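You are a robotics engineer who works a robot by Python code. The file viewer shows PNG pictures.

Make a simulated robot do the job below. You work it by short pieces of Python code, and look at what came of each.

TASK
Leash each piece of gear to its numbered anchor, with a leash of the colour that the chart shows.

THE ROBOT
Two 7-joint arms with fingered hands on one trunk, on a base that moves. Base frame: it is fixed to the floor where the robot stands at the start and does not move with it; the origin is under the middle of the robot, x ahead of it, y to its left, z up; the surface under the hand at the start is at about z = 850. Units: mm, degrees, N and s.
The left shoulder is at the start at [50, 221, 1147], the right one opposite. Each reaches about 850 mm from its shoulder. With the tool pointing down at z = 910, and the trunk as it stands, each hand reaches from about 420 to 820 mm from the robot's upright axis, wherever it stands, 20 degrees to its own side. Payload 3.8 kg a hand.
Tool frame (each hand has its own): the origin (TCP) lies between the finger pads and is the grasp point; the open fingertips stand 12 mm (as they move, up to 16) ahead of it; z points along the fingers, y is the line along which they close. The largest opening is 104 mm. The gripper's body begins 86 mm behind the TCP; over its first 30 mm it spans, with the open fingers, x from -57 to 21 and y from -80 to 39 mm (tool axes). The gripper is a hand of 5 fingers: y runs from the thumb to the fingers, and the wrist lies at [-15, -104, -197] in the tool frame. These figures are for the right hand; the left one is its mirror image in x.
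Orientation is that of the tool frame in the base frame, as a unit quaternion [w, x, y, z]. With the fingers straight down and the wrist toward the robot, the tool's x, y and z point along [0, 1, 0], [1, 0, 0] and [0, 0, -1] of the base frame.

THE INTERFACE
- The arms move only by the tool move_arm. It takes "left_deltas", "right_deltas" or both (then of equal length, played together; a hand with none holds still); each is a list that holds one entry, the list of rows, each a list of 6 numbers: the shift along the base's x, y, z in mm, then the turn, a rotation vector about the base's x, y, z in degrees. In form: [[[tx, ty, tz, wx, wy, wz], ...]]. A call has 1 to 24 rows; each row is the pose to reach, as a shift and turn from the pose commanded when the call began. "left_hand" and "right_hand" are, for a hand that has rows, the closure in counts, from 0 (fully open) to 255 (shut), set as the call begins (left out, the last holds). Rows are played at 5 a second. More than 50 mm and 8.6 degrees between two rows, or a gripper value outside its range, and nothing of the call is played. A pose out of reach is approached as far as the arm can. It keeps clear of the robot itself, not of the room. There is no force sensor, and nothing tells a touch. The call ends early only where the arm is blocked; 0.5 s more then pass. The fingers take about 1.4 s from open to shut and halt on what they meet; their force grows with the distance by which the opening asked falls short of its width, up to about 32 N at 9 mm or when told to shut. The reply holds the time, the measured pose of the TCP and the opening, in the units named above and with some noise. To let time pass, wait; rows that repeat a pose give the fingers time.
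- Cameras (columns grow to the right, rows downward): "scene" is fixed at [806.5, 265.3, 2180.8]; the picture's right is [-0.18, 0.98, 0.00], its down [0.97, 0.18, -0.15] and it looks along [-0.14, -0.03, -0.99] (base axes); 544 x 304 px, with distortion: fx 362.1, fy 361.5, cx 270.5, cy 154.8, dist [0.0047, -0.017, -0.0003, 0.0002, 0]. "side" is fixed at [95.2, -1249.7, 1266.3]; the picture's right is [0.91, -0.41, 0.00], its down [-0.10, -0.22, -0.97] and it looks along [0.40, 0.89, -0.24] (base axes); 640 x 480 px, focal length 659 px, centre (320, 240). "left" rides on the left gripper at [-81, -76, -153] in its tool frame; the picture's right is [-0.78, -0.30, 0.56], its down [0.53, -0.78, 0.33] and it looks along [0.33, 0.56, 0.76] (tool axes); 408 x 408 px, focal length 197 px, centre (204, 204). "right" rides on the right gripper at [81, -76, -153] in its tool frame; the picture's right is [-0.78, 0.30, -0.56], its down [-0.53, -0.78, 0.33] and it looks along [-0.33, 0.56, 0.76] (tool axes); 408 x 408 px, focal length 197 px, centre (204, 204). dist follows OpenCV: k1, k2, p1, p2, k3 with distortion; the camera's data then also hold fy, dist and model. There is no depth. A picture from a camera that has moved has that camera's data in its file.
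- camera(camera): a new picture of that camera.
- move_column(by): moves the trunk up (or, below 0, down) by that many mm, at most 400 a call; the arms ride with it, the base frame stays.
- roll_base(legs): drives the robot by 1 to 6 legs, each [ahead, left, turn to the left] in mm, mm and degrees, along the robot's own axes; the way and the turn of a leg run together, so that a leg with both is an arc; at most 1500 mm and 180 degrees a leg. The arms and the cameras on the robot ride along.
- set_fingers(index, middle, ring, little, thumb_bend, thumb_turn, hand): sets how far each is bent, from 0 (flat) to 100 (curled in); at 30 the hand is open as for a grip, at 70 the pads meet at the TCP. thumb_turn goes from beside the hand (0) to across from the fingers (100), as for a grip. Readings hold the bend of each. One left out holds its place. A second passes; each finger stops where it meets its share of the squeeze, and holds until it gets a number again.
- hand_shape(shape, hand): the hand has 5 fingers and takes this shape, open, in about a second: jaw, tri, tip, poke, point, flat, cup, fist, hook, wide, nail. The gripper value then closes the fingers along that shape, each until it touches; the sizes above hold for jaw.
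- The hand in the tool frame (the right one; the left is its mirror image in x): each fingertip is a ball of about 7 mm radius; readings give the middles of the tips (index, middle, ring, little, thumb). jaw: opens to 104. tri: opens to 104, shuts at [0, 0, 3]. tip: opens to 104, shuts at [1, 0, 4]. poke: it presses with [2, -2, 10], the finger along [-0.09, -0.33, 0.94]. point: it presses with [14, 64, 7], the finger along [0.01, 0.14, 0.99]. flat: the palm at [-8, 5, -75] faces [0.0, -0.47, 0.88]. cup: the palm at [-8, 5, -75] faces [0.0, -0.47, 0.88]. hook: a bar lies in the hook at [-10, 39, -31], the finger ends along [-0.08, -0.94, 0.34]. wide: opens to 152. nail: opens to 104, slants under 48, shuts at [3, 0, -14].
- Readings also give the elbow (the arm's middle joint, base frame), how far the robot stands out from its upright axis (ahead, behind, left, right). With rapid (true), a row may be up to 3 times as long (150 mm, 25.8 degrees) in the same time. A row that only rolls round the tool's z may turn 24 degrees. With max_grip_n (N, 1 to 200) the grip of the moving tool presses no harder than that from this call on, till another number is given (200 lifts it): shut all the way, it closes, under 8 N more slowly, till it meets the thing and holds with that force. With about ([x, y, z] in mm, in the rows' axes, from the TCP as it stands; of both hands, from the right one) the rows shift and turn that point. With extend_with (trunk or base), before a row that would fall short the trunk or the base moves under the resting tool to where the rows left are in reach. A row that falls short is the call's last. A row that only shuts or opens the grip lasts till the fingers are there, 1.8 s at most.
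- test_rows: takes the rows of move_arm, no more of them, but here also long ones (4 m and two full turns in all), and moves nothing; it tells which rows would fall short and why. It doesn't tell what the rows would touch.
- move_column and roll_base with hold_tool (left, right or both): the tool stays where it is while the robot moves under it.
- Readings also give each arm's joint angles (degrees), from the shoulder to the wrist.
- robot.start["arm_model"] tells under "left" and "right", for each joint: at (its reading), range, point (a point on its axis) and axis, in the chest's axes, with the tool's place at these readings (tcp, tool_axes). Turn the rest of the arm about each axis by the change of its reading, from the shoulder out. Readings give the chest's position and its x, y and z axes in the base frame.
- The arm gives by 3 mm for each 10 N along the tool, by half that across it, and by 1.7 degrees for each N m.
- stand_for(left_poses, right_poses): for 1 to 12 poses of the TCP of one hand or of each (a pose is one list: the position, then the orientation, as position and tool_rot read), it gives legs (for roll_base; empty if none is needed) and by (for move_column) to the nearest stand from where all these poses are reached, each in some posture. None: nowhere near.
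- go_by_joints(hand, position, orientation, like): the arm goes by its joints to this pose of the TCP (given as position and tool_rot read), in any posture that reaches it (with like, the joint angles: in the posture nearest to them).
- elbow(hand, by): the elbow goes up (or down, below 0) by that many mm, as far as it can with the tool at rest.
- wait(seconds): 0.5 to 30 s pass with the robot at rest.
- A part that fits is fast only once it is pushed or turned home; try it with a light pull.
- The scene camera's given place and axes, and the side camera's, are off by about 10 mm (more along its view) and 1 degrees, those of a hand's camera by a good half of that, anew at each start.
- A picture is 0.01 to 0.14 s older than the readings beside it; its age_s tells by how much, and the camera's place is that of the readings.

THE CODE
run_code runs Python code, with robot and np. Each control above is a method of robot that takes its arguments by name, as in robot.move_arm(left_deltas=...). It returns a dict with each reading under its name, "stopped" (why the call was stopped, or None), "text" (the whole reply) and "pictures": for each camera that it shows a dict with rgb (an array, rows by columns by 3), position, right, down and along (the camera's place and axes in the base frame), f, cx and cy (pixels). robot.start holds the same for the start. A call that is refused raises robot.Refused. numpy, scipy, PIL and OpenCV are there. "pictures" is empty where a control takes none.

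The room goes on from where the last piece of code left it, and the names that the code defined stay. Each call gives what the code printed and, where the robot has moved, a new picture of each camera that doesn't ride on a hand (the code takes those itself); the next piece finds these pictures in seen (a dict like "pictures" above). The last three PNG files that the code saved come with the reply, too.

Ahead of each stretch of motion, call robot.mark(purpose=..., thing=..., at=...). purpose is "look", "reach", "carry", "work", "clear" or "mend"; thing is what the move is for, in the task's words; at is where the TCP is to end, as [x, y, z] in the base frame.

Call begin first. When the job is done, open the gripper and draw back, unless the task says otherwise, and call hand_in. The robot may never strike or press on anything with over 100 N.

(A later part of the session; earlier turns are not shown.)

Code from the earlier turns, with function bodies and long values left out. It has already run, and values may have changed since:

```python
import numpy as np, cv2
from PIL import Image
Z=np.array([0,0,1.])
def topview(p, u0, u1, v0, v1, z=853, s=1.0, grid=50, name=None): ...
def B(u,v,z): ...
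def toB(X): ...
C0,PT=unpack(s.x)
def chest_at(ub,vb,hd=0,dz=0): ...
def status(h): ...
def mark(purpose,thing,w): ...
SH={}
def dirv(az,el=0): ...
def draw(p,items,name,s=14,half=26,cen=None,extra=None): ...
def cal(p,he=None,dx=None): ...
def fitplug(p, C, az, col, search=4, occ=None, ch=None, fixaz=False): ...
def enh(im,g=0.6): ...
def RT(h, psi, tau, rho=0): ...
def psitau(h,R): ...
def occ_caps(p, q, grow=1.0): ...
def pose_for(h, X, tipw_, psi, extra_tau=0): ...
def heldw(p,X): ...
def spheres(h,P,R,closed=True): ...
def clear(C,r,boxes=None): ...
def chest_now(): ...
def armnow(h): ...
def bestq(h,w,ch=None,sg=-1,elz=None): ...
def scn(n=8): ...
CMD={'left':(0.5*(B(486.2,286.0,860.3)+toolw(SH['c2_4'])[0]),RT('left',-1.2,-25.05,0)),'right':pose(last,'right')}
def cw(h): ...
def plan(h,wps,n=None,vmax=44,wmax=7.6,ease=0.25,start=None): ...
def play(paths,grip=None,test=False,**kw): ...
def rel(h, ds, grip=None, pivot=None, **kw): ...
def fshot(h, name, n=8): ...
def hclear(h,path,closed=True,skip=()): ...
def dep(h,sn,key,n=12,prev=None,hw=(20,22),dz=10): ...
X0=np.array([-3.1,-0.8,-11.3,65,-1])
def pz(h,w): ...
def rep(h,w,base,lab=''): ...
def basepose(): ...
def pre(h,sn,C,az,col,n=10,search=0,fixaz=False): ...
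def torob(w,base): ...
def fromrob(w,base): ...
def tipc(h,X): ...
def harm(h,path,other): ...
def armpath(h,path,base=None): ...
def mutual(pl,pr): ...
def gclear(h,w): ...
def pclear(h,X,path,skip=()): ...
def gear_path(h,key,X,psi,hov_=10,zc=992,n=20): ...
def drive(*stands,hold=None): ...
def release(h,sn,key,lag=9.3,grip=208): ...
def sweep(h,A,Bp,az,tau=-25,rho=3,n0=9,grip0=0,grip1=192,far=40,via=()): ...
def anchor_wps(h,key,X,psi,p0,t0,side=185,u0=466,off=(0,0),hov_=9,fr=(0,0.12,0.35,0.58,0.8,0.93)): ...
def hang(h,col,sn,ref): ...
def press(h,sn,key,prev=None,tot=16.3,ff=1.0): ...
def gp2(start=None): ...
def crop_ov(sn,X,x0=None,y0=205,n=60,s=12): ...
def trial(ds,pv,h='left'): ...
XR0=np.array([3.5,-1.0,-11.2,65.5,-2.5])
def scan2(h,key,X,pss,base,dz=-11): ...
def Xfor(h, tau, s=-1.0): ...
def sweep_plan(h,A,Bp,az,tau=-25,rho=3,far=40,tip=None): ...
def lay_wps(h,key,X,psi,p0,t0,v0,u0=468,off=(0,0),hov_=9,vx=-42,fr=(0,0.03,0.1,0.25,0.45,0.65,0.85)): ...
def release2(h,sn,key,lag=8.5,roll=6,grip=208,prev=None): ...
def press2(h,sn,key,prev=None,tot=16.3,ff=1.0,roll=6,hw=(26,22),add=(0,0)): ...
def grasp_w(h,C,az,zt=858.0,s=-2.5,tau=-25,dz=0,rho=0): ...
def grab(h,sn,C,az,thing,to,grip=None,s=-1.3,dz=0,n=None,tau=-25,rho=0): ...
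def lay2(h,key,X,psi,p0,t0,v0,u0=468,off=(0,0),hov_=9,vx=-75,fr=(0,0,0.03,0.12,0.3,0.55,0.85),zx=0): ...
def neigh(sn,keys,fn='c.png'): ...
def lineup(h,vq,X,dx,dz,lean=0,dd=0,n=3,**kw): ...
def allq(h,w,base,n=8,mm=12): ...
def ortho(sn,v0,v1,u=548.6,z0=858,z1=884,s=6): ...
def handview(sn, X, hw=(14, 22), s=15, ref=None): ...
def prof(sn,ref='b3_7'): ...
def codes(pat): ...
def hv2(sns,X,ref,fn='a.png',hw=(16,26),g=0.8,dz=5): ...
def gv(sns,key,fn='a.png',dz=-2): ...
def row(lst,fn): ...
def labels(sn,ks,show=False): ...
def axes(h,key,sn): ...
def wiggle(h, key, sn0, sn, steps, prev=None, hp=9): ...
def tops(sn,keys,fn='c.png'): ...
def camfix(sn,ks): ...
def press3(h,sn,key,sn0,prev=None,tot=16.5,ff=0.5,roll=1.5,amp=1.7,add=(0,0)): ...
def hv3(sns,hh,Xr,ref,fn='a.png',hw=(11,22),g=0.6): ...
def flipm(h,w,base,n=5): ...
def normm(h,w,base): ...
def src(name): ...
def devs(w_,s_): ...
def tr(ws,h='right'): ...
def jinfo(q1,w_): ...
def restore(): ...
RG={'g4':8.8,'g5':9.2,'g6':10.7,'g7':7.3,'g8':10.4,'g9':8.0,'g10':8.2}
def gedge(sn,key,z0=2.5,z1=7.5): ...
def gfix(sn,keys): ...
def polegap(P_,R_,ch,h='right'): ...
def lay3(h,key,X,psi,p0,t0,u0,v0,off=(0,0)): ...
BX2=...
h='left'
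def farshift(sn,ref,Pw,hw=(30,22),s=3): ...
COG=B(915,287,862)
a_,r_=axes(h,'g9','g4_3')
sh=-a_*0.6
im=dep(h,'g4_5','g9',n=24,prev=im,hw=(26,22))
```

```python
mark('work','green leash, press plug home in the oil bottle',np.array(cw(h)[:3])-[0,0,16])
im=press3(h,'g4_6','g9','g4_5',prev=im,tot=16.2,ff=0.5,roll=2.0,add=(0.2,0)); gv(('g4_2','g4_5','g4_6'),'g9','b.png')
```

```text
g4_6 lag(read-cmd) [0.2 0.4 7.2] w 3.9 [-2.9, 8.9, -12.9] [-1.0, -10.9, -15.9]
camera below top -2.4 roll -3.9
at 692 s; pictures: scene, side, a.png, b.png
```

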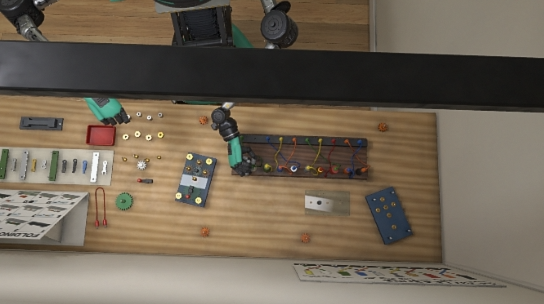

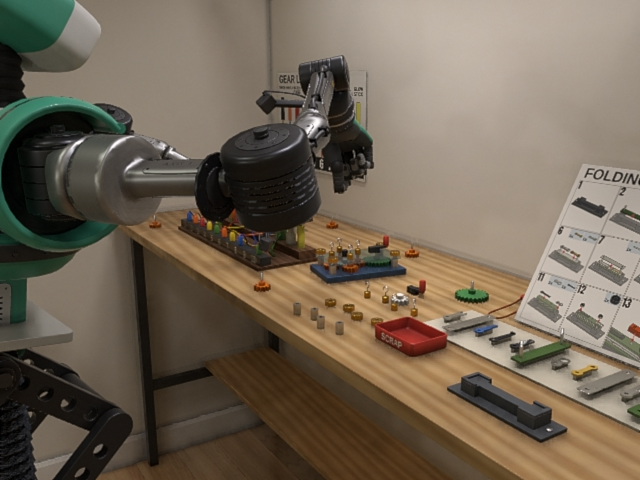

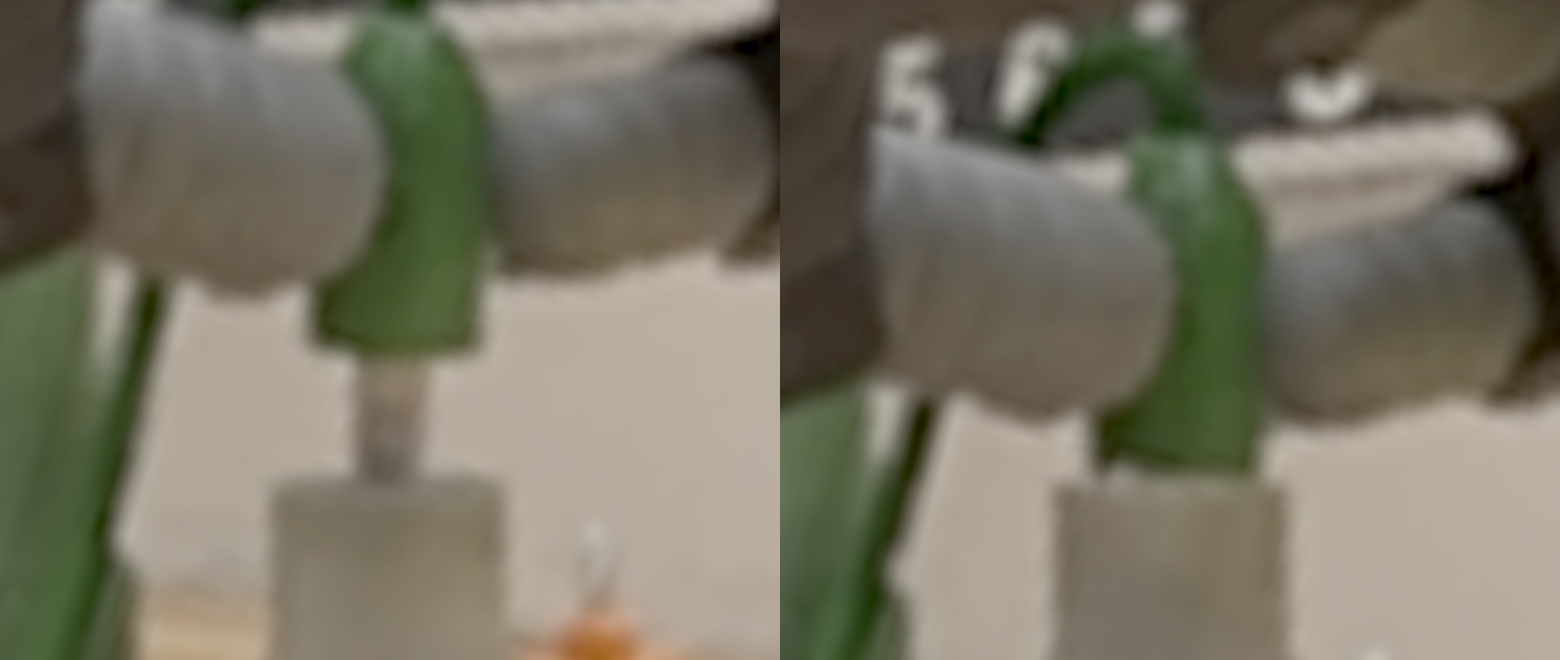

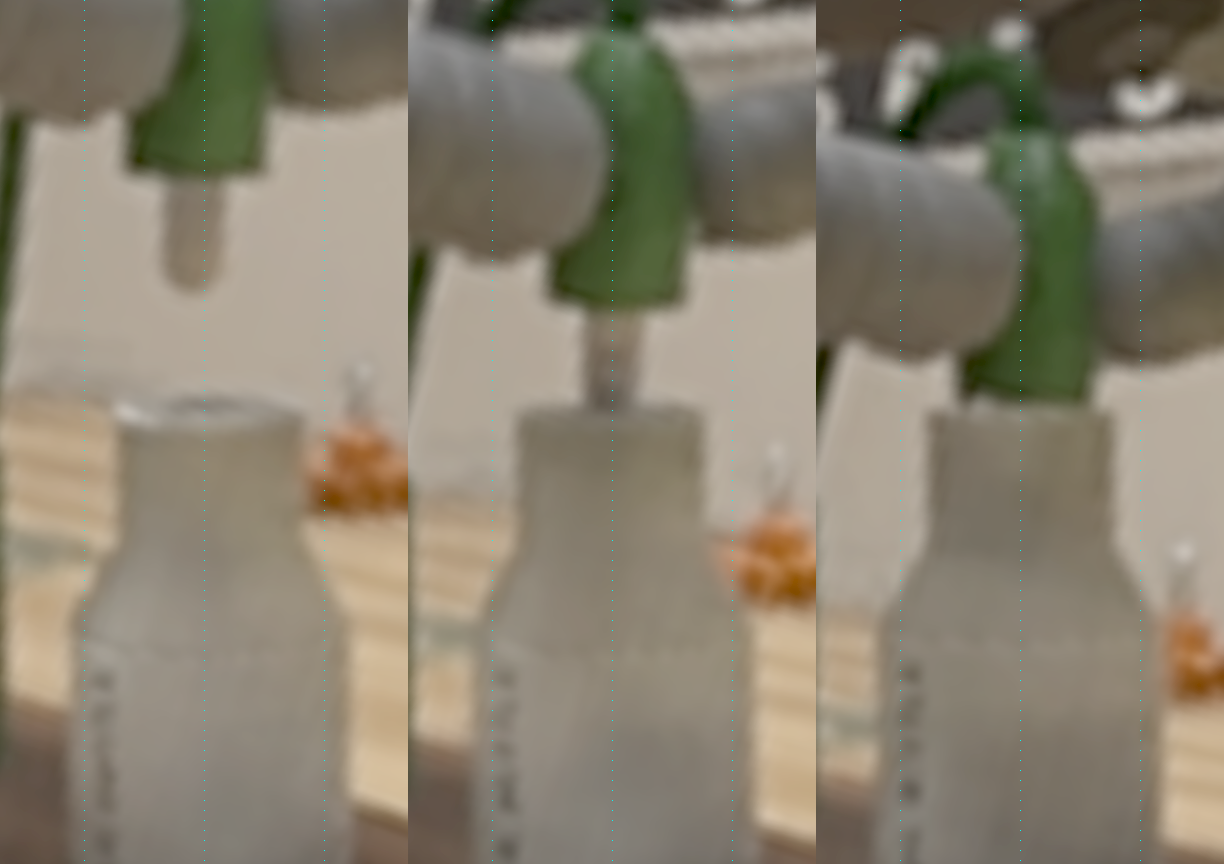

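```python
mark('clear','green leash plug in the oil bottle',np.array(cw(h)[:3])+[0,0,8])
im=release2(h,'g4_7','g9',lag=8.2,roll=1.0,grip=212,prev=im)
S=scn(32); rA,azA,e1=fitplug(S,B(887,-440,857),8,'r',2); rB_,azB,e2=fitplug(S,B(892,-467,857),8,'r',2); print(toB(rA).round(1),round(azA,1),toB(rB_).round(1),round(azB,1))
q=cal(SH['g3_0']); a1=fitplug(q,rB_,8,'r',3); print('hand cam',toB(a1[0]).round(1),a1[1])
i0=topview(q,720,990,-600,-330,851,2.6,50); i1=topview(S,720,990,-600,-330,851,2.6,50); Image.fromarray(enh(np.hstack([i0,i1]),0.8)).save('b.png')
wA=grasp_w('right',rA,8); print(np.round(wA,1)); b0=basepose()
for base in[(243,-205,7),(243,-140,7),(250,-100,0),(240,-150,-10),(220,-150,-20),(200,-100,-30),(250,-250,0),(220,-250,-20)]: rep('right',wA,base,'pick')
```

```text
g4_7 lag(read-cmd) [0.9 0.1 0.9] w 17.2 [-3.1, 16.1, -13.3] [-2.0, -17.9, -15.3]
[ 886.2 -442.2  857. ] 4.7 [ 890.4 -466.   857. ] 10.8
hand cam [ 890.3 -467.7  857. ] 10.232861442022257
[ 887.9 -442.3  844.3  -82.   -25.     0. ]
pick (243, -205, 7) r q[82, 47, -90, 90, 37, -91, 146] m23 el[555, -585, 1087] wr[777, -352, 1017] | q[101, 44, -115, 90, -130, 83, -25] m31 el[570, -573, 1146] wr[777, -352, 1017]
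pick (243, -140, 7) r q[79, 55, -86, 92, 35, -86, 140] m28 el[526, -554, 1086] wr[777, -352, 1017] | q[102, 53, -116, 92, -133, 78, -30] m30 el[543, -544, 1146] wr[777, -352, 1017]
pick (250, -100, 0) r q[87, 49, -96, 86, 39, -80, 138] m33 el[509, -523, 1103] wr[777, -352, 1017] | q[99, 47, -113, 86, -133, 75, -36] m30 el[520, -516, 1140] wr[777, -352, 1017]
pick (240, -150, -10) r q[88, 25, -97, 70, 40, -80, 136] m35 el[503, -518, 1094] wr[777, -352, 1017] | q[96, 23, -109, 70, -131, 75, -39] m33 el[511, -513, 1125] wr[777, -352, 1017]
pick (220, -150, -20) r q[82, 0, -83, 42, 30, -74, 122] m23 el[466, -446, 1067] wr[777, -352, 1017] | q[86, 1, -94, 42, -140, 72, -55] m23 el[469, -448, 1084] wr[777, -352, 1017]
pick (200, -100, -30) r NONE
pick (250, -250, 0) r q[85, 30, -93, 82, 38, -93, 147] m22 el[561, -591, 1083] wr[777, -352, 1017] | q[98, 27, -112, 82, -128, 85, -26] m30 el[573, -581, 1137] wr[777, -352, 1017]
pick (220, -250, -20) r q[82, -14, -83, 32, 28, -77, 126] m8 el[476, -473, 1071] wr[777, -352, 1017] | q[82, -14, -83, 32, -152, 77, -54] m8 el[476, -473, 1071] wr[777, -352, 1017]
at 695 s; pictures: scene, side, a.png, b.png
```

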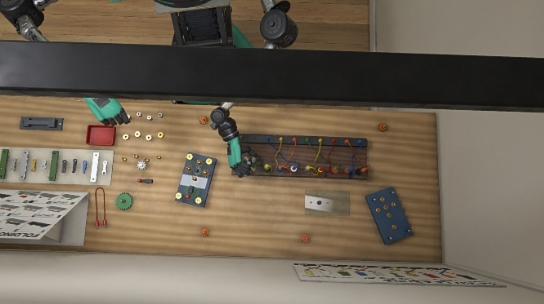

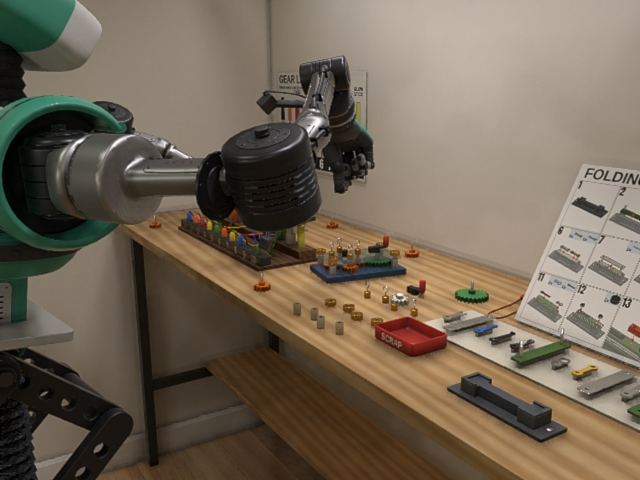

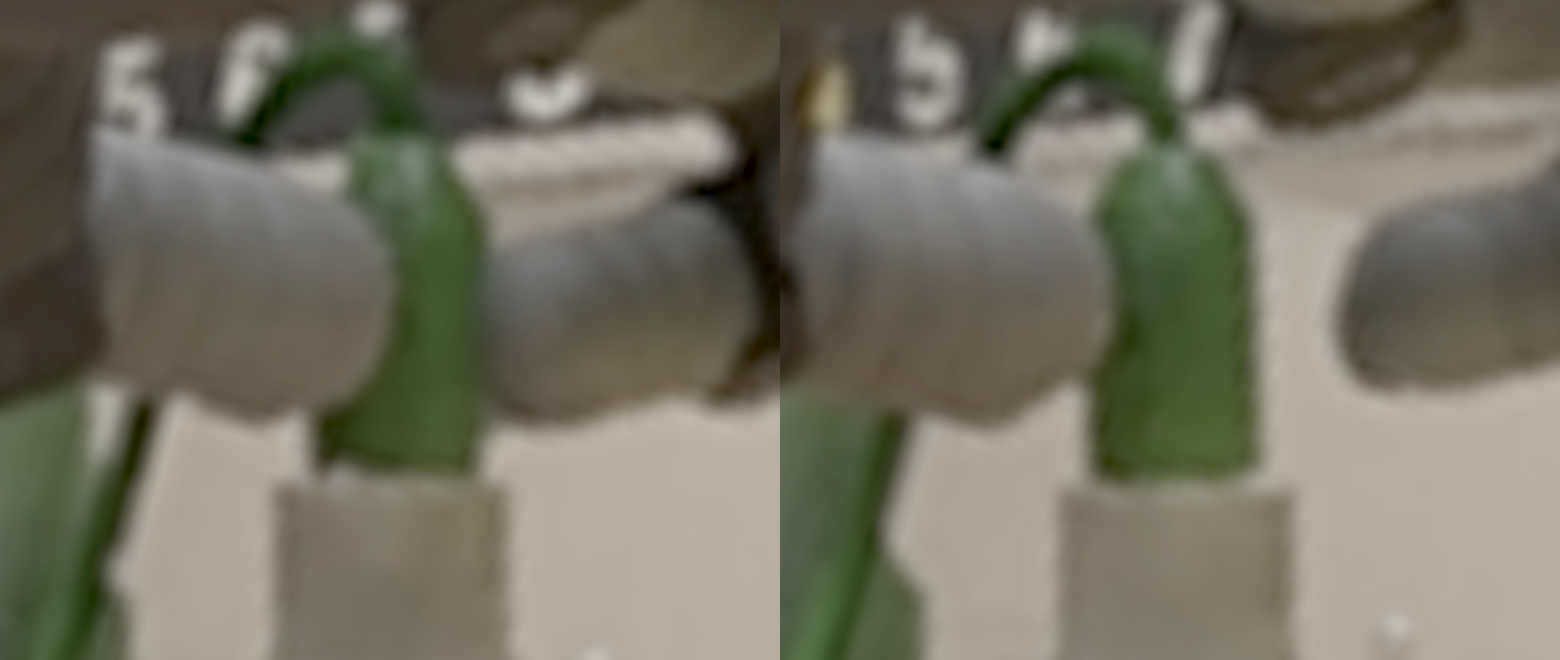

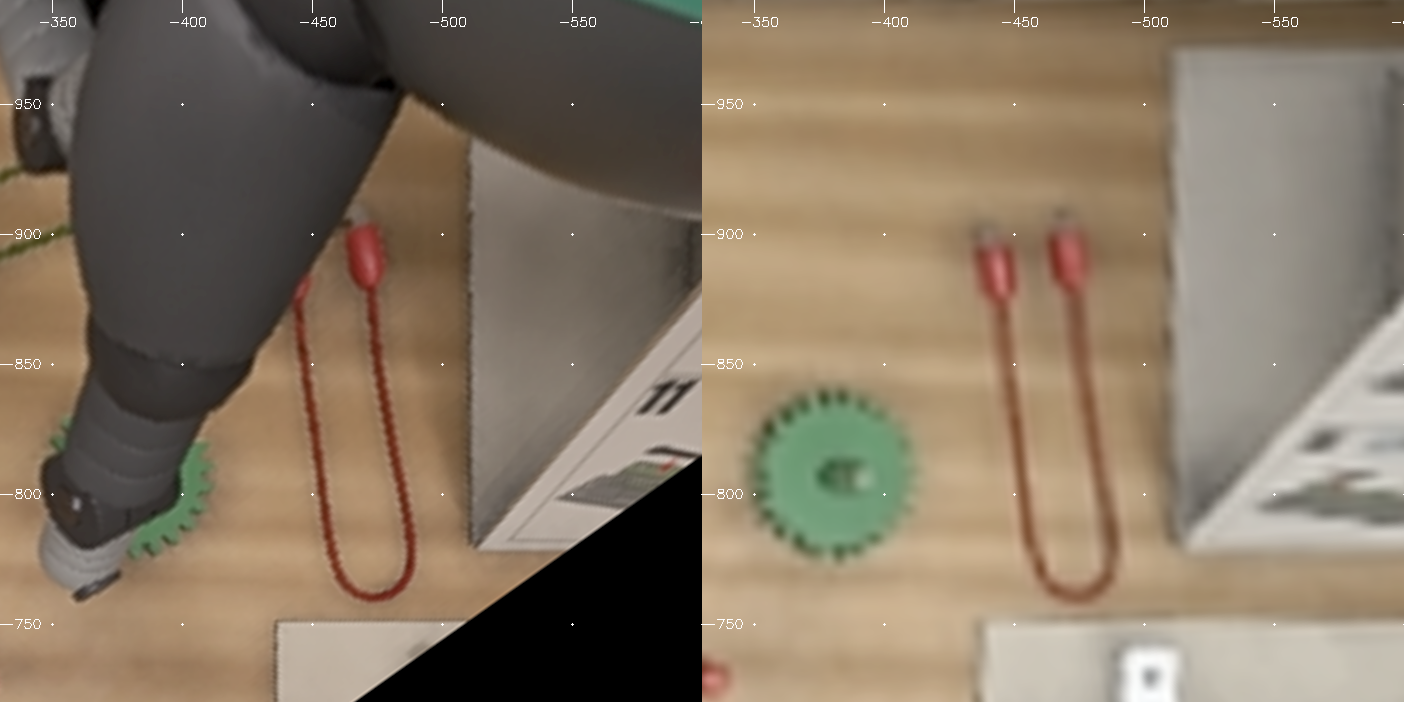

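```python
BX2=np.array([b if not(b[0]==770 and b[1]==990) else [775,990,-900,-508,850,1110] for b in BX2.tolist()],float)
rA=B(886.5,-441,857); rB_=B(890.4,-467.5,857); SR=(238,-130,5)
dn,sw=sweep_plan('right',rA,rB_,9,rho=6,far=35); print(np.round(dn),np.round(sw))
for w in dn+sw:
    C_,r_=spheres('right',B(*w[:3]),RT('right',*w[3:]),False); d_=np.array([clear(C_[i:i+1],r_[i:i+1],BX2[1:]) for i in range(len(r_))]); o_=np.argsort(d_)[:2]; print([(round(d_[i],1),int(i),toB(C_[i]).round().tolist()) for i in o_])
print(gclear('right',grasp_w('right',rA,9)))
wt=tuple(np.array(dn[0])+[-10,0,115,0,4,0]); wtn=fromrob(torob(wt,SR),b0); print(np.round(wt),np.round(wtn))
for w in (wt,dn[2],sw[1],grasp_w('right',rA,9)): rep('right',w,SR)
for _ in range(2): fshot('left','tmp',2); fshot('right','tmp',2)
wl=fromrob((490,340,1060,-15,0,0),b0)
c0=cw('left'); p0=np.array(c0[:3]); P,R=CMD['left']; zh=toB(R[:,2])*[1,1,0]; zh/=np.linalg.norm(zh)
plL=plan('left',[tuple(p0-zh*7+[0,0,19])+c0[3:],tuple(p0-zh*30+[0,0,66])+(c0[3],c0[4]-6,0),(580,130,1045,-13,32,0),wl],n=19,ease=0.2)
pr=plan('right',[wtn],n=21,ease=0.2,wmax=8.2)
print(len(pr),hclear('left',plL),hclear('right',pr,closed=False)); print(mutual(plL,pr)); play({'left':plL,'right':pr},test=True)
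ch=chest_now(); print([polegap(P_,R_,ch) for P_,R_ in pr[::3]])
for base in[(0,-165,9)]:
    scan2('right','a9',np.array([4.2,-1,-10.5,68,-3]),(76,80,84),base,dz=-9); scan2('left','g10',Xfor('left',-26,-2.5),(-10,-20,-30),base,dz=-9)
```

```text
gap 26.8
[[ 876. -399.  912.  -81.  -25.    6.]
 [ 876. -399.  879.  -81.  -25.    6.]
 [ 876. -399.  867.  -81.  -25.    6.]] [[ 877. -403.  867.  -81.  -25.    6.]
 [ 880. -420.  867.  -81.  -25.    6.]]
[(np.float64(45.5), 23, [888.0, -454.0, 905.0]), (np.float64(49.5), 16, [821.0, -419.0, 937.0])]
[(np.float64(27.5), 16, [821.0, -419.0, 904.0]), (np.float64(28.0), 21, [868.0, -341.0, 884.0])]
[(np.float64(21.1), 16, [821.0, -419.0, 892.0]), (np.float64(21.7), 21, [868.0, -341.0, 872.0])]
[(np.float64(22.1), 21, [869.0, -345.0, 872.0]), (np.float64(22.3), 16, [821.0, -423.0, 892.0])]
[(np.float64(24.5), 21, [871.0, -362.0, 872.0]), (np.float64(24.9), 23, [892.0, -475.0, 860.0])]
(np.float64(8.4), 26, [882.0, -490.0, 883.0])
[ 866. -399. 1027.  -81.  -21.    6.] [ 647. -390. 1027.  -76.  -21.    6.]
 (238, -130, 5) r q[130, 49, -121, 94, 74, -88, 135] m26 el[512, -532, 1245] wr[769, -328, 1216] | q[130, 49, -121, 94, -106, 88, -45] m26 el[512, -532, 1245] wr[769, -328, 1216]
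 (238, -130, 5) r q[84, 53, -87, 93, 43, -86, 141] m28 el[521, -542, 1100] wr[767, -330, 1050] | q[99, 51, -107, 93, -129, 80, -34] m34 el[530, -538, 1141] wr[767, -330, 1050]
 (238, -130, 5) r q[83, 55, -86, 92, 42, -85, 138] m30 el[513, -550, 1099] wr[770, -350, 1050] | q[99, 54, -106, 92, -130, 79, -36] m34 el[522, -546, 1140] wr[770, -350, 1050]
 (238, -130, 5) r q[79, 53, -86, 89, 35, -84, 138] m30 el[516, -543, 1085] wr[776, -353, 1017] | q[100, 50, -115, 89, -133, 76, -33] m31 el[532, -535, 1143] wr[776, -353, 1017]
tmp read-cmd [0.9 0.1 0.9]
tmp read-cmd [0.3 0.1 1.4]
tmp read-cmd [0.6 0.1 0.6]
tmp read-cmd [0.2 0.1 1. ]
21 [ -1.   0.  10.  33.  53.  65.  78.  91.  98. 109. 123. 139. 149. 158. 167. 178. 186. 190. 191.] [164. 163. 162. 159. 156. 153. 150. 147. 144. 142. 139. 136. 133. 130. 127. 124. 122. 119. 118. 117. 117.]
[230, 227, 223, 221, 212, 210, 218, 232, 242, 260, 286, 317, 354, 394, 422, 435, 435, 434, 434, 433, 433]
21 rows: every row is in reach
[18, 20, 23, 25, 28, 32, 37]
76 [0.3, 25.0, [563.0, 138.0, 905.0, 6.0], 0.7] ([74, -2, -93, 76, -10, -62, 16], 21, [340, -297, 1026]) cam [379.  54. 868.]
80 [2.4, 21.0, [562.0, 42.0, 905.0, 6.0], 0.7] ([74, 1, -93, 78, -9, -58, 15], 24, [344, -310, 1026]) cam [382.  41. 868.]
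84 [0.9, 21.0, [562.0, 42.0, 905.0, 6.0], 0.7] ([74, 3, -92, 80, -9, -53, 14], 26, [347, -322, 1027]) cam [386.  29. 868.]
-10 [36.4, 20.0, [673.0, 90.0, 944.0, 6.0], 33.3] ([76, 7, -75, 63, -5, -84, 14], 30, [286, 112, 1046]) cam [ 563. -111.  934.]
-20 [34.3, 20.0, [673.0, 90.0, 944.0, 6.0], 37.0] ([73, 14, -72, 74, -5, -78, 9], 37, [272, 146, 1033]) cam [538. -90. 934.]
-30 [29.5, 21.0, [673.0, 90.0, 944.0, 6.0], 38.1] ([73, 21, -73, 82, -2, -70, 6], 44, [259, 180, 1034]) cam [517. -65. 934.]
at 695 s; pictures: scene, side
```

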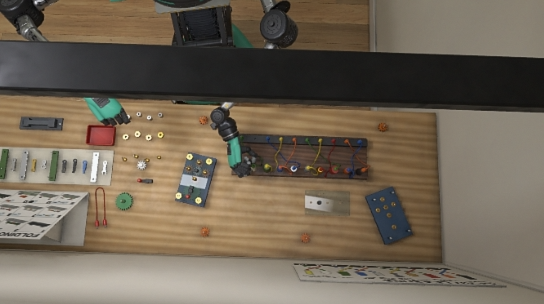

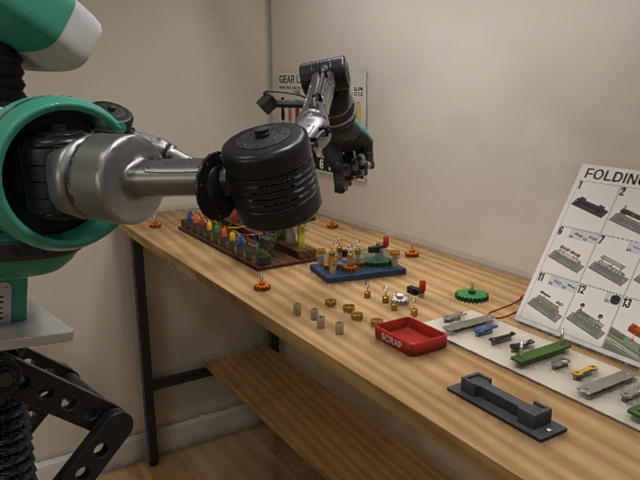

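```python
mark('clear','green leash plug in the oil bottle',wl)
play({'left':plL,'right':pr},grip={'right':0}); status('left'); status('right')
h='right'; mark('reach','red leash',dn[2])
drive(SR); status('left'); status(h)
p=fshot(h,'r3_0',10); q=cal(p); oc=occ_caps(p,q,1.0)
A,azA,e1=fitplug(q,rA,9,'r',3,occ=oc); Bp,azB,e2=fitplug(q,rB_,9,'r',3,occ=oc); print(toB(A).round(1),azA,e1,toB(Bp).round(1),azB,e2)
Image.fromarray(np.hstack([cv2.resize(p['rgb'],(792,792),interpolation=cv2.INTER_CUBIC),draw(q,[(A+9*dirv(azA),dirv(azA)),(Bp+9*dirv(azB),dirv(azB))],None,12,33)])).save('a.png')
```

```text
left t 699.0 pos [ 421.6  243.2 1059.3] psi,tau,roll [-5.1 -0.2  0. ] w 17.2 tips [-3.1, 16.1, -13.3] [-2.0, -17.9, -15.3] el [  11.  345. 1168.] q [122.  85. -96. 113.  90. -69.  14.]
right t 699.0 pos [ 646.3 -390.3 1026.1] psi,tau,roll [-76.  -20.9   6.2] w 99.8 tips [-0.4, 53.9, 4.3] [-0.2, -58.8, 1.6] el [ 322. -562. 1151.] q [  96.   52.  -78.   94.   53. -104.  127.]
legs [[245.0, 15.0, -5.0]] base [ 235.2 -131.1    4.9] stands out [616.0, 363.0, 574.0, 506.0]
left t 701.7 pos [ 692.5  248.2 1059.6] psi,tau,roll [-10.3  -0.1  -0.1] w 17.2 tips [-3.1, 16.1, -13.3] [-2.0, -17.9, -15.3] el [ 288.  382. 1170.] q [122.  85. -96. 113.  90. -69.  14.]
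right t 701.7 pos [ 860.  -401.1 1026.1] psi,tau,roll [-80.9 -21.1   6.3] w 99.8 tips [-0.4, 53.9, 4.3] [-0.2, -58.8, 1.6] el [ 525. -544. 1152.] q [  96.   52.  -78.   94.   53. -104.  127.]
r3_0 read-cmd [0.7 0.7 0.5]
[ 885.7 -440.7  857. ] 8.845171199718573 0.03563742315037211 [ 890.  -468.1  857. ] 9.210889971331158 0.03897851422726109
at 702 s; pictures: scene, side, a.png
```

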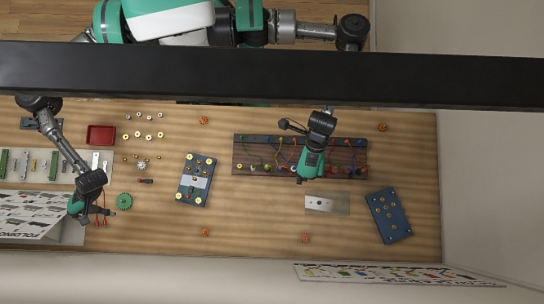

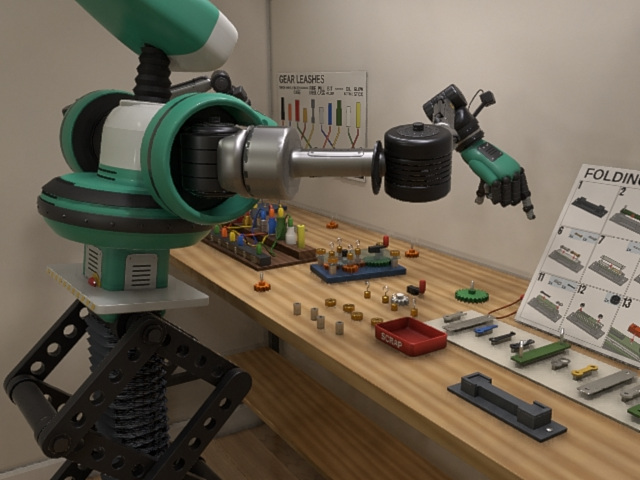

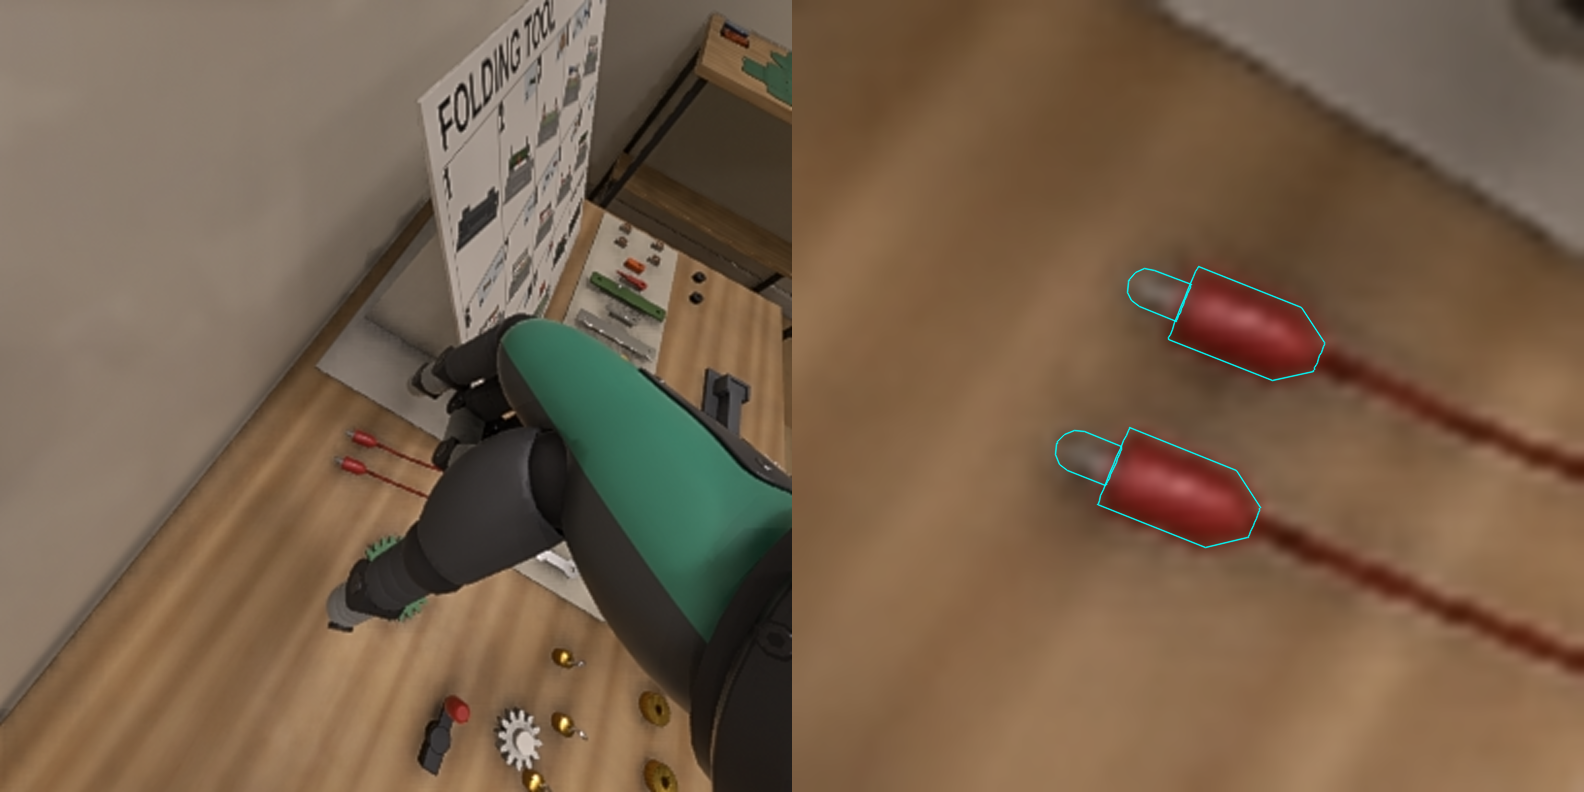

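```python
az=9; tip=np.array([-0.15,56.5,2.7])
dn,sw=sweep_plan(h,A,Bp,az,rho=6,tip=tip,far=37)
p1=plan(h,dn,n=9); p2=plan(h,sw,n=4,start=p1[-1]); print(hclear(h,p1+p2,closed=False))
w=grasp_w(h,A,az,dz=17,s=-1.5); c0=np.array(sw[-1]); p3=plan(h,[tuple(0.55*c0+0.45*np.array(w)+[0,0,10,0,0,1]),w],n=9,start=p2[-1])
assert play({h:p1+p2+p3},test=True)
play({h:p1+p2}); status(h)
play({h:p3},grip={h:194}); status(h)
for _ in range(2): fshot(h,'r3_1',3)
C,az=pre(h,'r3_1',A,az,'r')
```

```text
gap 27.7
[44. 44. 44. 44. 44. 44. 22.  4.  1.  1.  1.  1.  1.]
22 rows: every row is in reach
right t 704.8 pos [ 881.  -421.4  867. ] psi,tau,roll [-81.  -24.9   6.1] w 99.8 tips [-0.4, 53.9, 4.3] [-0.2, -58.8, 1.6] el [ 512. -547. 1097.] q [ 81.  53. -84.  90.  41. -84. 137.]
right t 706.8 pos [ 889.9 -440.5  862. ] psi,tau,roll [-80.8 -24.9   0. ] w 26.3 tips [3.2, 19.4, -14.3] [1.9, -21.0, -15.0] el [ 513. -544. 1094.] q [ 81.  52. -86.  87.  36. -85. 136.]
r3_1 read-cmd [1.4 0.7 0.4]
r3_1 read-cmd [1.  0.5 0.3]
r3_1 read-cmd [0.7 0.4 0.2]
plug [ 885.7 -439.   857. ] 8.4 rms 0.079 tips [ 889.4 -459.7  875.9] [ 881.5 -420.1  875.9]
at 707 s; pictures: scene, side, a.png
```

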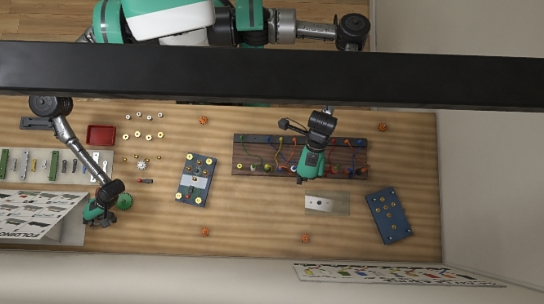

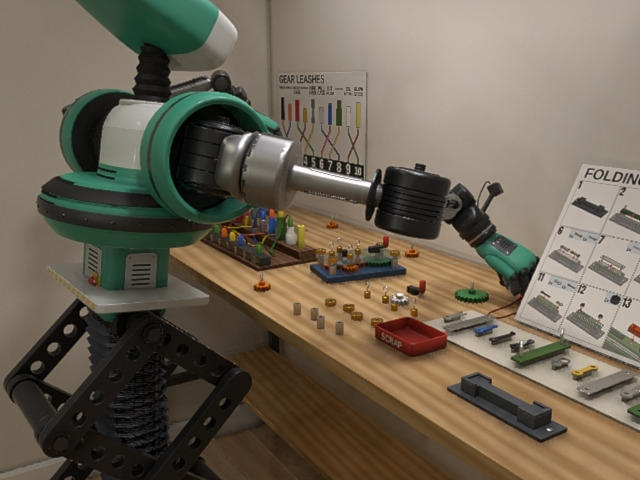

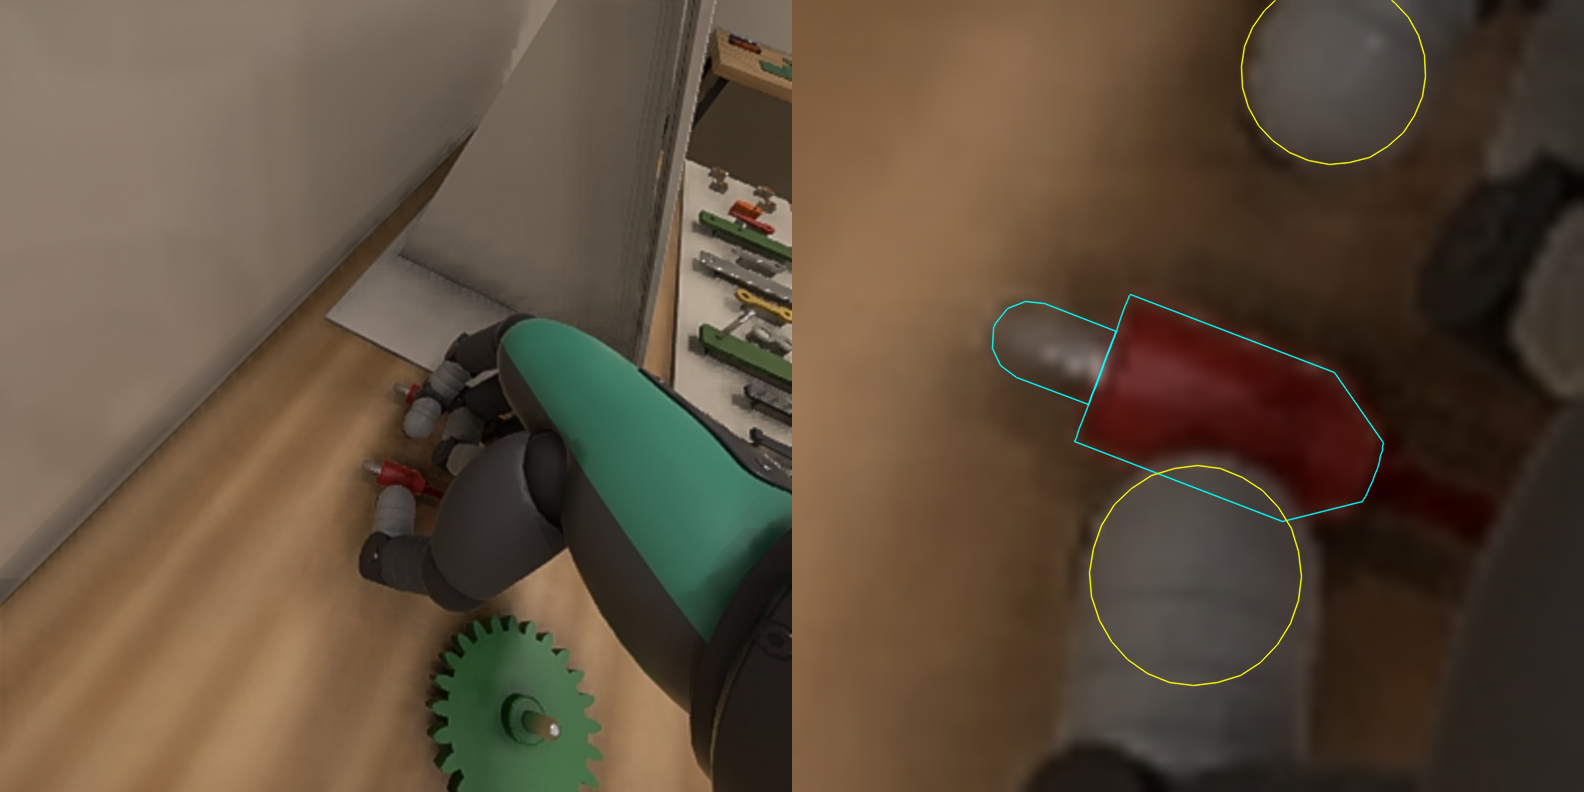

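```python
wa=pose_for(h,XR0,PT['a9']+Z*9,80)
X=grab(h,'r3_2',C,az,'red leash, first plug to anchor 9',wa,s=-2.6,dz=-0.2)
Image.fromarray(hv3(['y3_2','g3_2','r3_2'],'right',XR0,'b3_7')).save('c.png')
```

```text
right t 707.7 pos [ 887.5 -437.3  844.8] psi,tau,roll [-82.  -24.8   0. ] w 26.3 tips [3.2, 19.4, -14.3] [1.9, -21.0, -15.0] el [ 517. -539. 1088.] q [ 79.  51. -86.  86.  35. -85. 138.]
right t 709.0 pos [ 887.4 -437.5  844.7] psi,tau,roll [-82.  -24.8   0. ] w 8.8 tips [4.2, 9.8, -13.4] [2.4, -13.7, -14.8] el [ 517. -539. 1088.] q [ 79.  51. -86.  86.  35. -85. 138.]
right t 709.6 pos [ 887.5 -437.3  845. ] psi,tau,roll [-82.  -24.8   0. ] w 7.1 tips [3.2, 10.2, -14.2] [3.2, -13.4, -15.2] el [ 517. -539. 1088.] q [ 79.  51. -86.  86.  35. -85. 138.]
right t 710.7 pos [ 888.3 -438.2  871.6] psi,tau,roll [-81.9 -24.8   0. ] w 7.1 tips [3.2, 10.2, -14.2] [3.2, -13.4, -15.2] el [ 519. -543. 1094.] q [ 81.  52. -84.  88.  36. -87. 136.]
r3_2 read-cmd [ 1.1  1.2 -0.4]
X [  5.   -1.1 -10.5  65.5  -2.5]
at 711 s; pictures: scene, side, a.png, b.png, c.png
```

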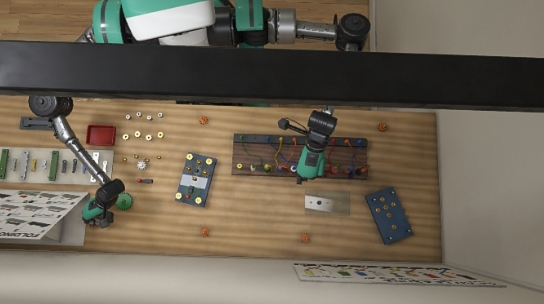

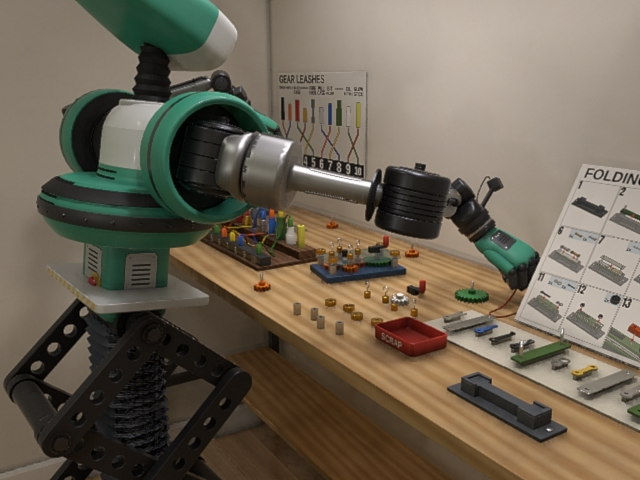

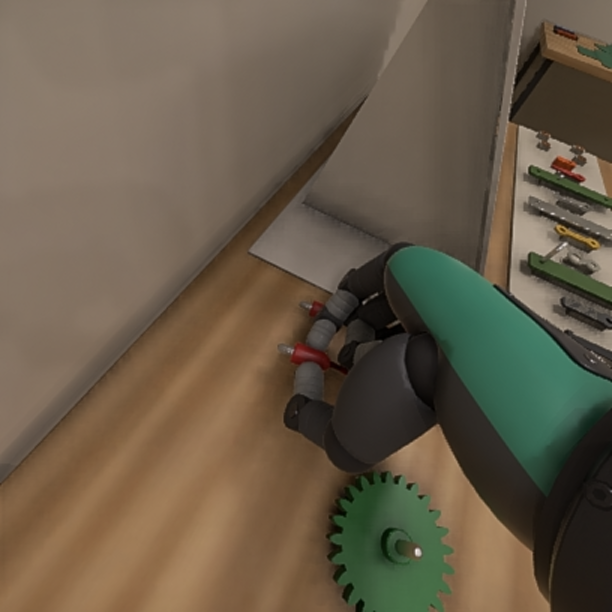

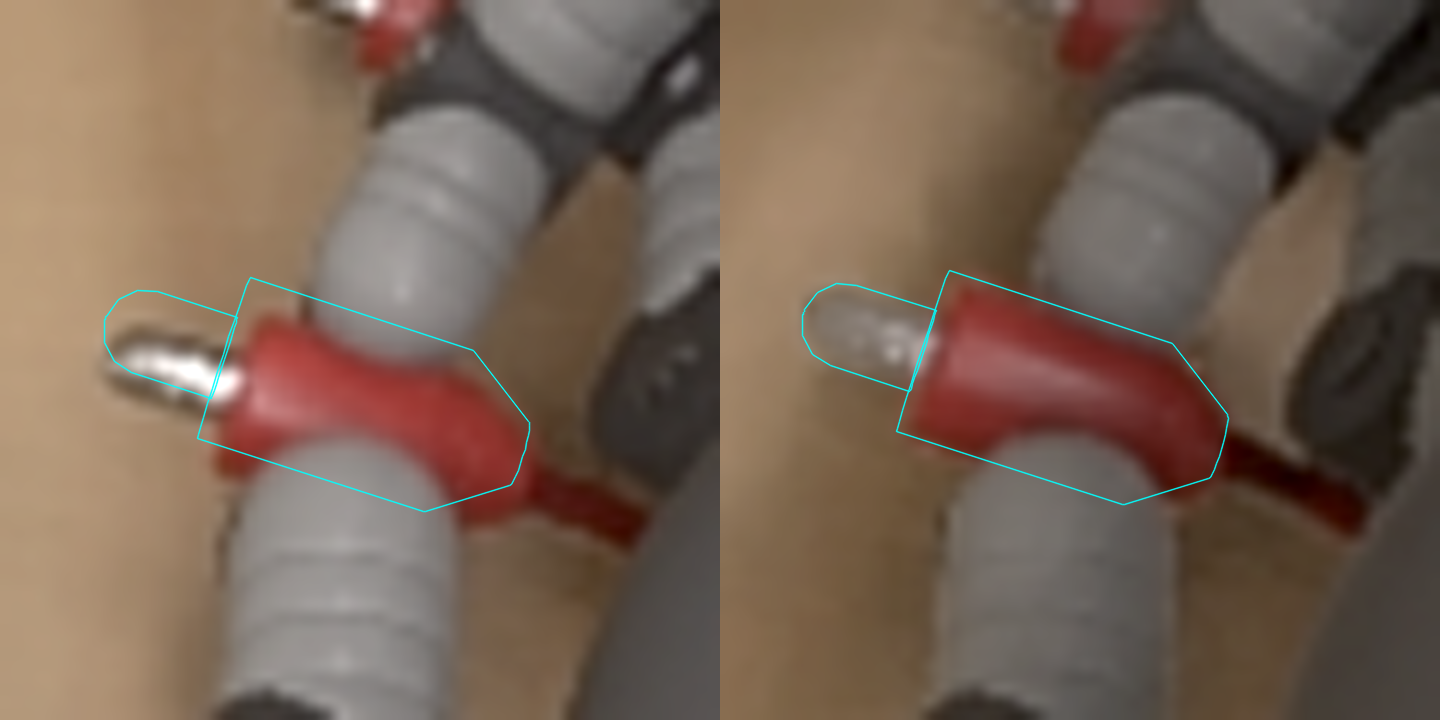

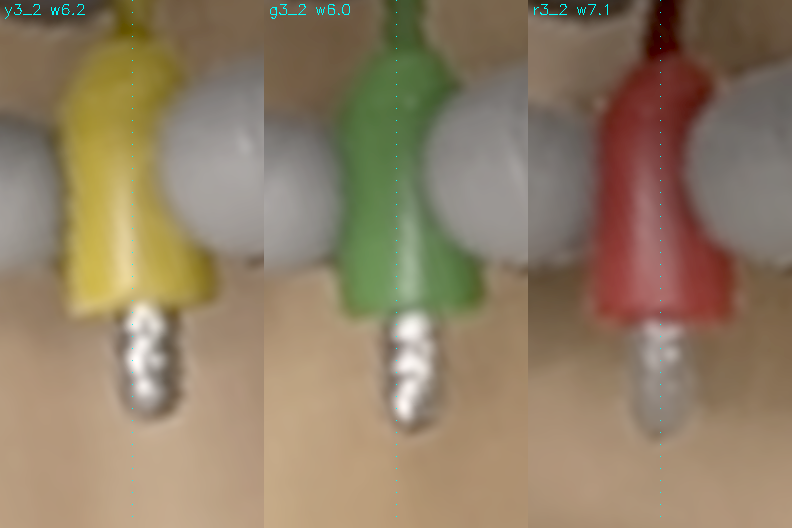

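```python
X=np.array([4.8,-1.0,-11.3,66,-2.5]); b0=basepose(); SA=(0,-168,9)
wlay=(461,-60,1226,60,40,0); wc=fromrob(torob(wlay,SA),b0); print(np.round(wc))
pl=plan(h,[(888,-434,985,-66,-13,0),(884,-428,1128,-36,8,0),(815,-285,1220,8,26,0),wc],n=24,ease=0.14,vmax=47,wmax=8.3); print(len(pl),hclear(h,pl)); print(play({h:pl},test=True)); print(min(harm(h,pl,armnow('left'))))
ch=chest_now(); print([polegap(P_,R_,ch) for P_,R_ in pl[::3]])
print([(lambda b:None if b is None else (round(b[1]),int(b[0][5])))(bestq(h,tuple(toB(P_))+tuple(psitau(h,R_)),ch)) for P_,R_ in pl[::2]])
print([(toB(P_)-[0,0,259]).round().astype(int).tolist() for P_,R_ in pl[8:]])
wps,wh=lay2(h,'a9',X,80,60,40,-62,u0=464,off=(2,-4),vx=-76,zx=4); p2=plan(h,wps,n=24,ease=0.15,vmax=46,wmax=8,start=(B(*wlay[:3]),RT(h,*wlay[3:]))); print(len(p2),hclear(h,p2),pclear(h,X,p2))
chA=chest_at(*SA); print([ (lambda b:None if b is None else round(b[1]))(bestq(h,w_,chA)) for w_ in [wlay]+wps])
```

```text
[ 703.  -56. 1226.   56.   40.    0.]
24 [ 11.  12.  14.  17.  21.  21.  25.  46.  48.  47.  52.  61.  74.  89. 106. 123. 142. 163. 186. 210. 233. 252. 261. 263.]
24 rows: every row is in reach
True
174
[38, 37, 41, 46, 50, 54, 59, 68]
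[(31, -84), (33, -80), (31, -84), (30, -85), (27, -87), (26, -88), (25, -89), (26, -89), (25, -86), (28, -86), (29, -86), (32, -82)]
[[884, -429, 863], [882, -424, 883], [875, -409, 903], [864, -388, 922], [852, -361, 938], [838, -332, 951], [824, -303, 959], [810, -275, 962], [796, -245, 963], [780, -213, 964], [763, -180, 965], [746, -144, 966], [727, -107, 967], [712, -75, 967], [704, -59, 967], [703, -56, 967]]
24 [335. 327. 309. 288. 266. 244. 222. 208. 197. 185. 170. 146. 123. 101.  83.  66.  55.  47.  37.  24.  11.   4.   4.   3.] [331, 323, 305, 282, 259, 236, 216, 208, 195, 182, 166, 143, 119, 96, 76, 57, 43, 34, 25, 30, 34, 18, 9, 8]
[32, 31, 30, 35, 28, 31, 35, 34, 28, 25, 24]
at 711 s; pictures: scene, side
```

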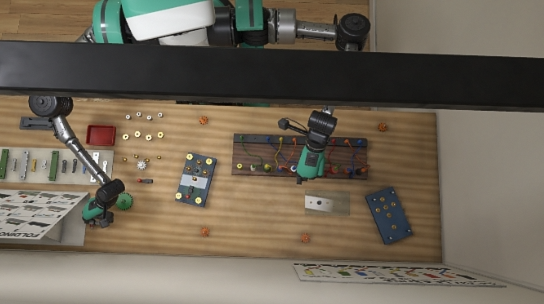

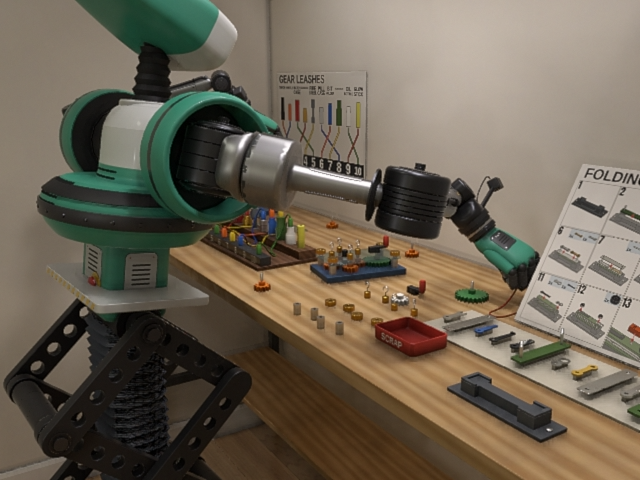

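```python
mark('carry','red leash, first plug to anchor 9',wa)
play({h:pl}); status(h)
drive(SA); status(h); status('left')
fshot(h,'r3_3',12)
Image.fromarray(hv3(['y3_5','g3_3','r3_2','r3_3'],'right',XR0,'b3_7')).save('a.png')
Image.fromarray(cv2.resize(SH['r3_3']['rgb'],(714,714),interpolation=cv2.INTER_CUBIC)).save('b.png')
```

```text
right t 716.0 pos [ 703.9  -56.6 1226.1] psi,tau,roll [56.1 40.   0.1] w 6.9 tips [3.2, 10.2, -14.2] [3.2, -13.4, -15.2] el [ 564. -387. 1278.] q [123.  18. -73. 102.  68. -94.  17.]
legs [[-238.0, -8.0, 4.0]] base [  -1.  -167.3    9. ] stands out [547.0, 391.0, 574.0, 346.0]
right t 718.5 pos [ 466.1  -59.1 1227. ] psi,tau,roll [60.1 40.  -0. ] w 6.9 tips [3.2, 10.2, -14.2] [3.2, -13.4, -15.2] el [ 352. -399. 1278.] q [123.  18. -73. 102.  68. -94.  17.]
left t 718.5 pos [ 432.1  245.5 1059.4] psi,tau,roll [-6.  -0.2  0. ] w 17.2 tips [-3.1, 16.1, -13.3] [-2.0, -17.9, -15.3] el [  23.  353. 1173.] q [122.  85. -96. 113.  90. -69.  14.]
r3_3 read-cmd [-0.6  0.4 -0.1]
at 721 s; pictures: scene, side, a.png, b.png
```

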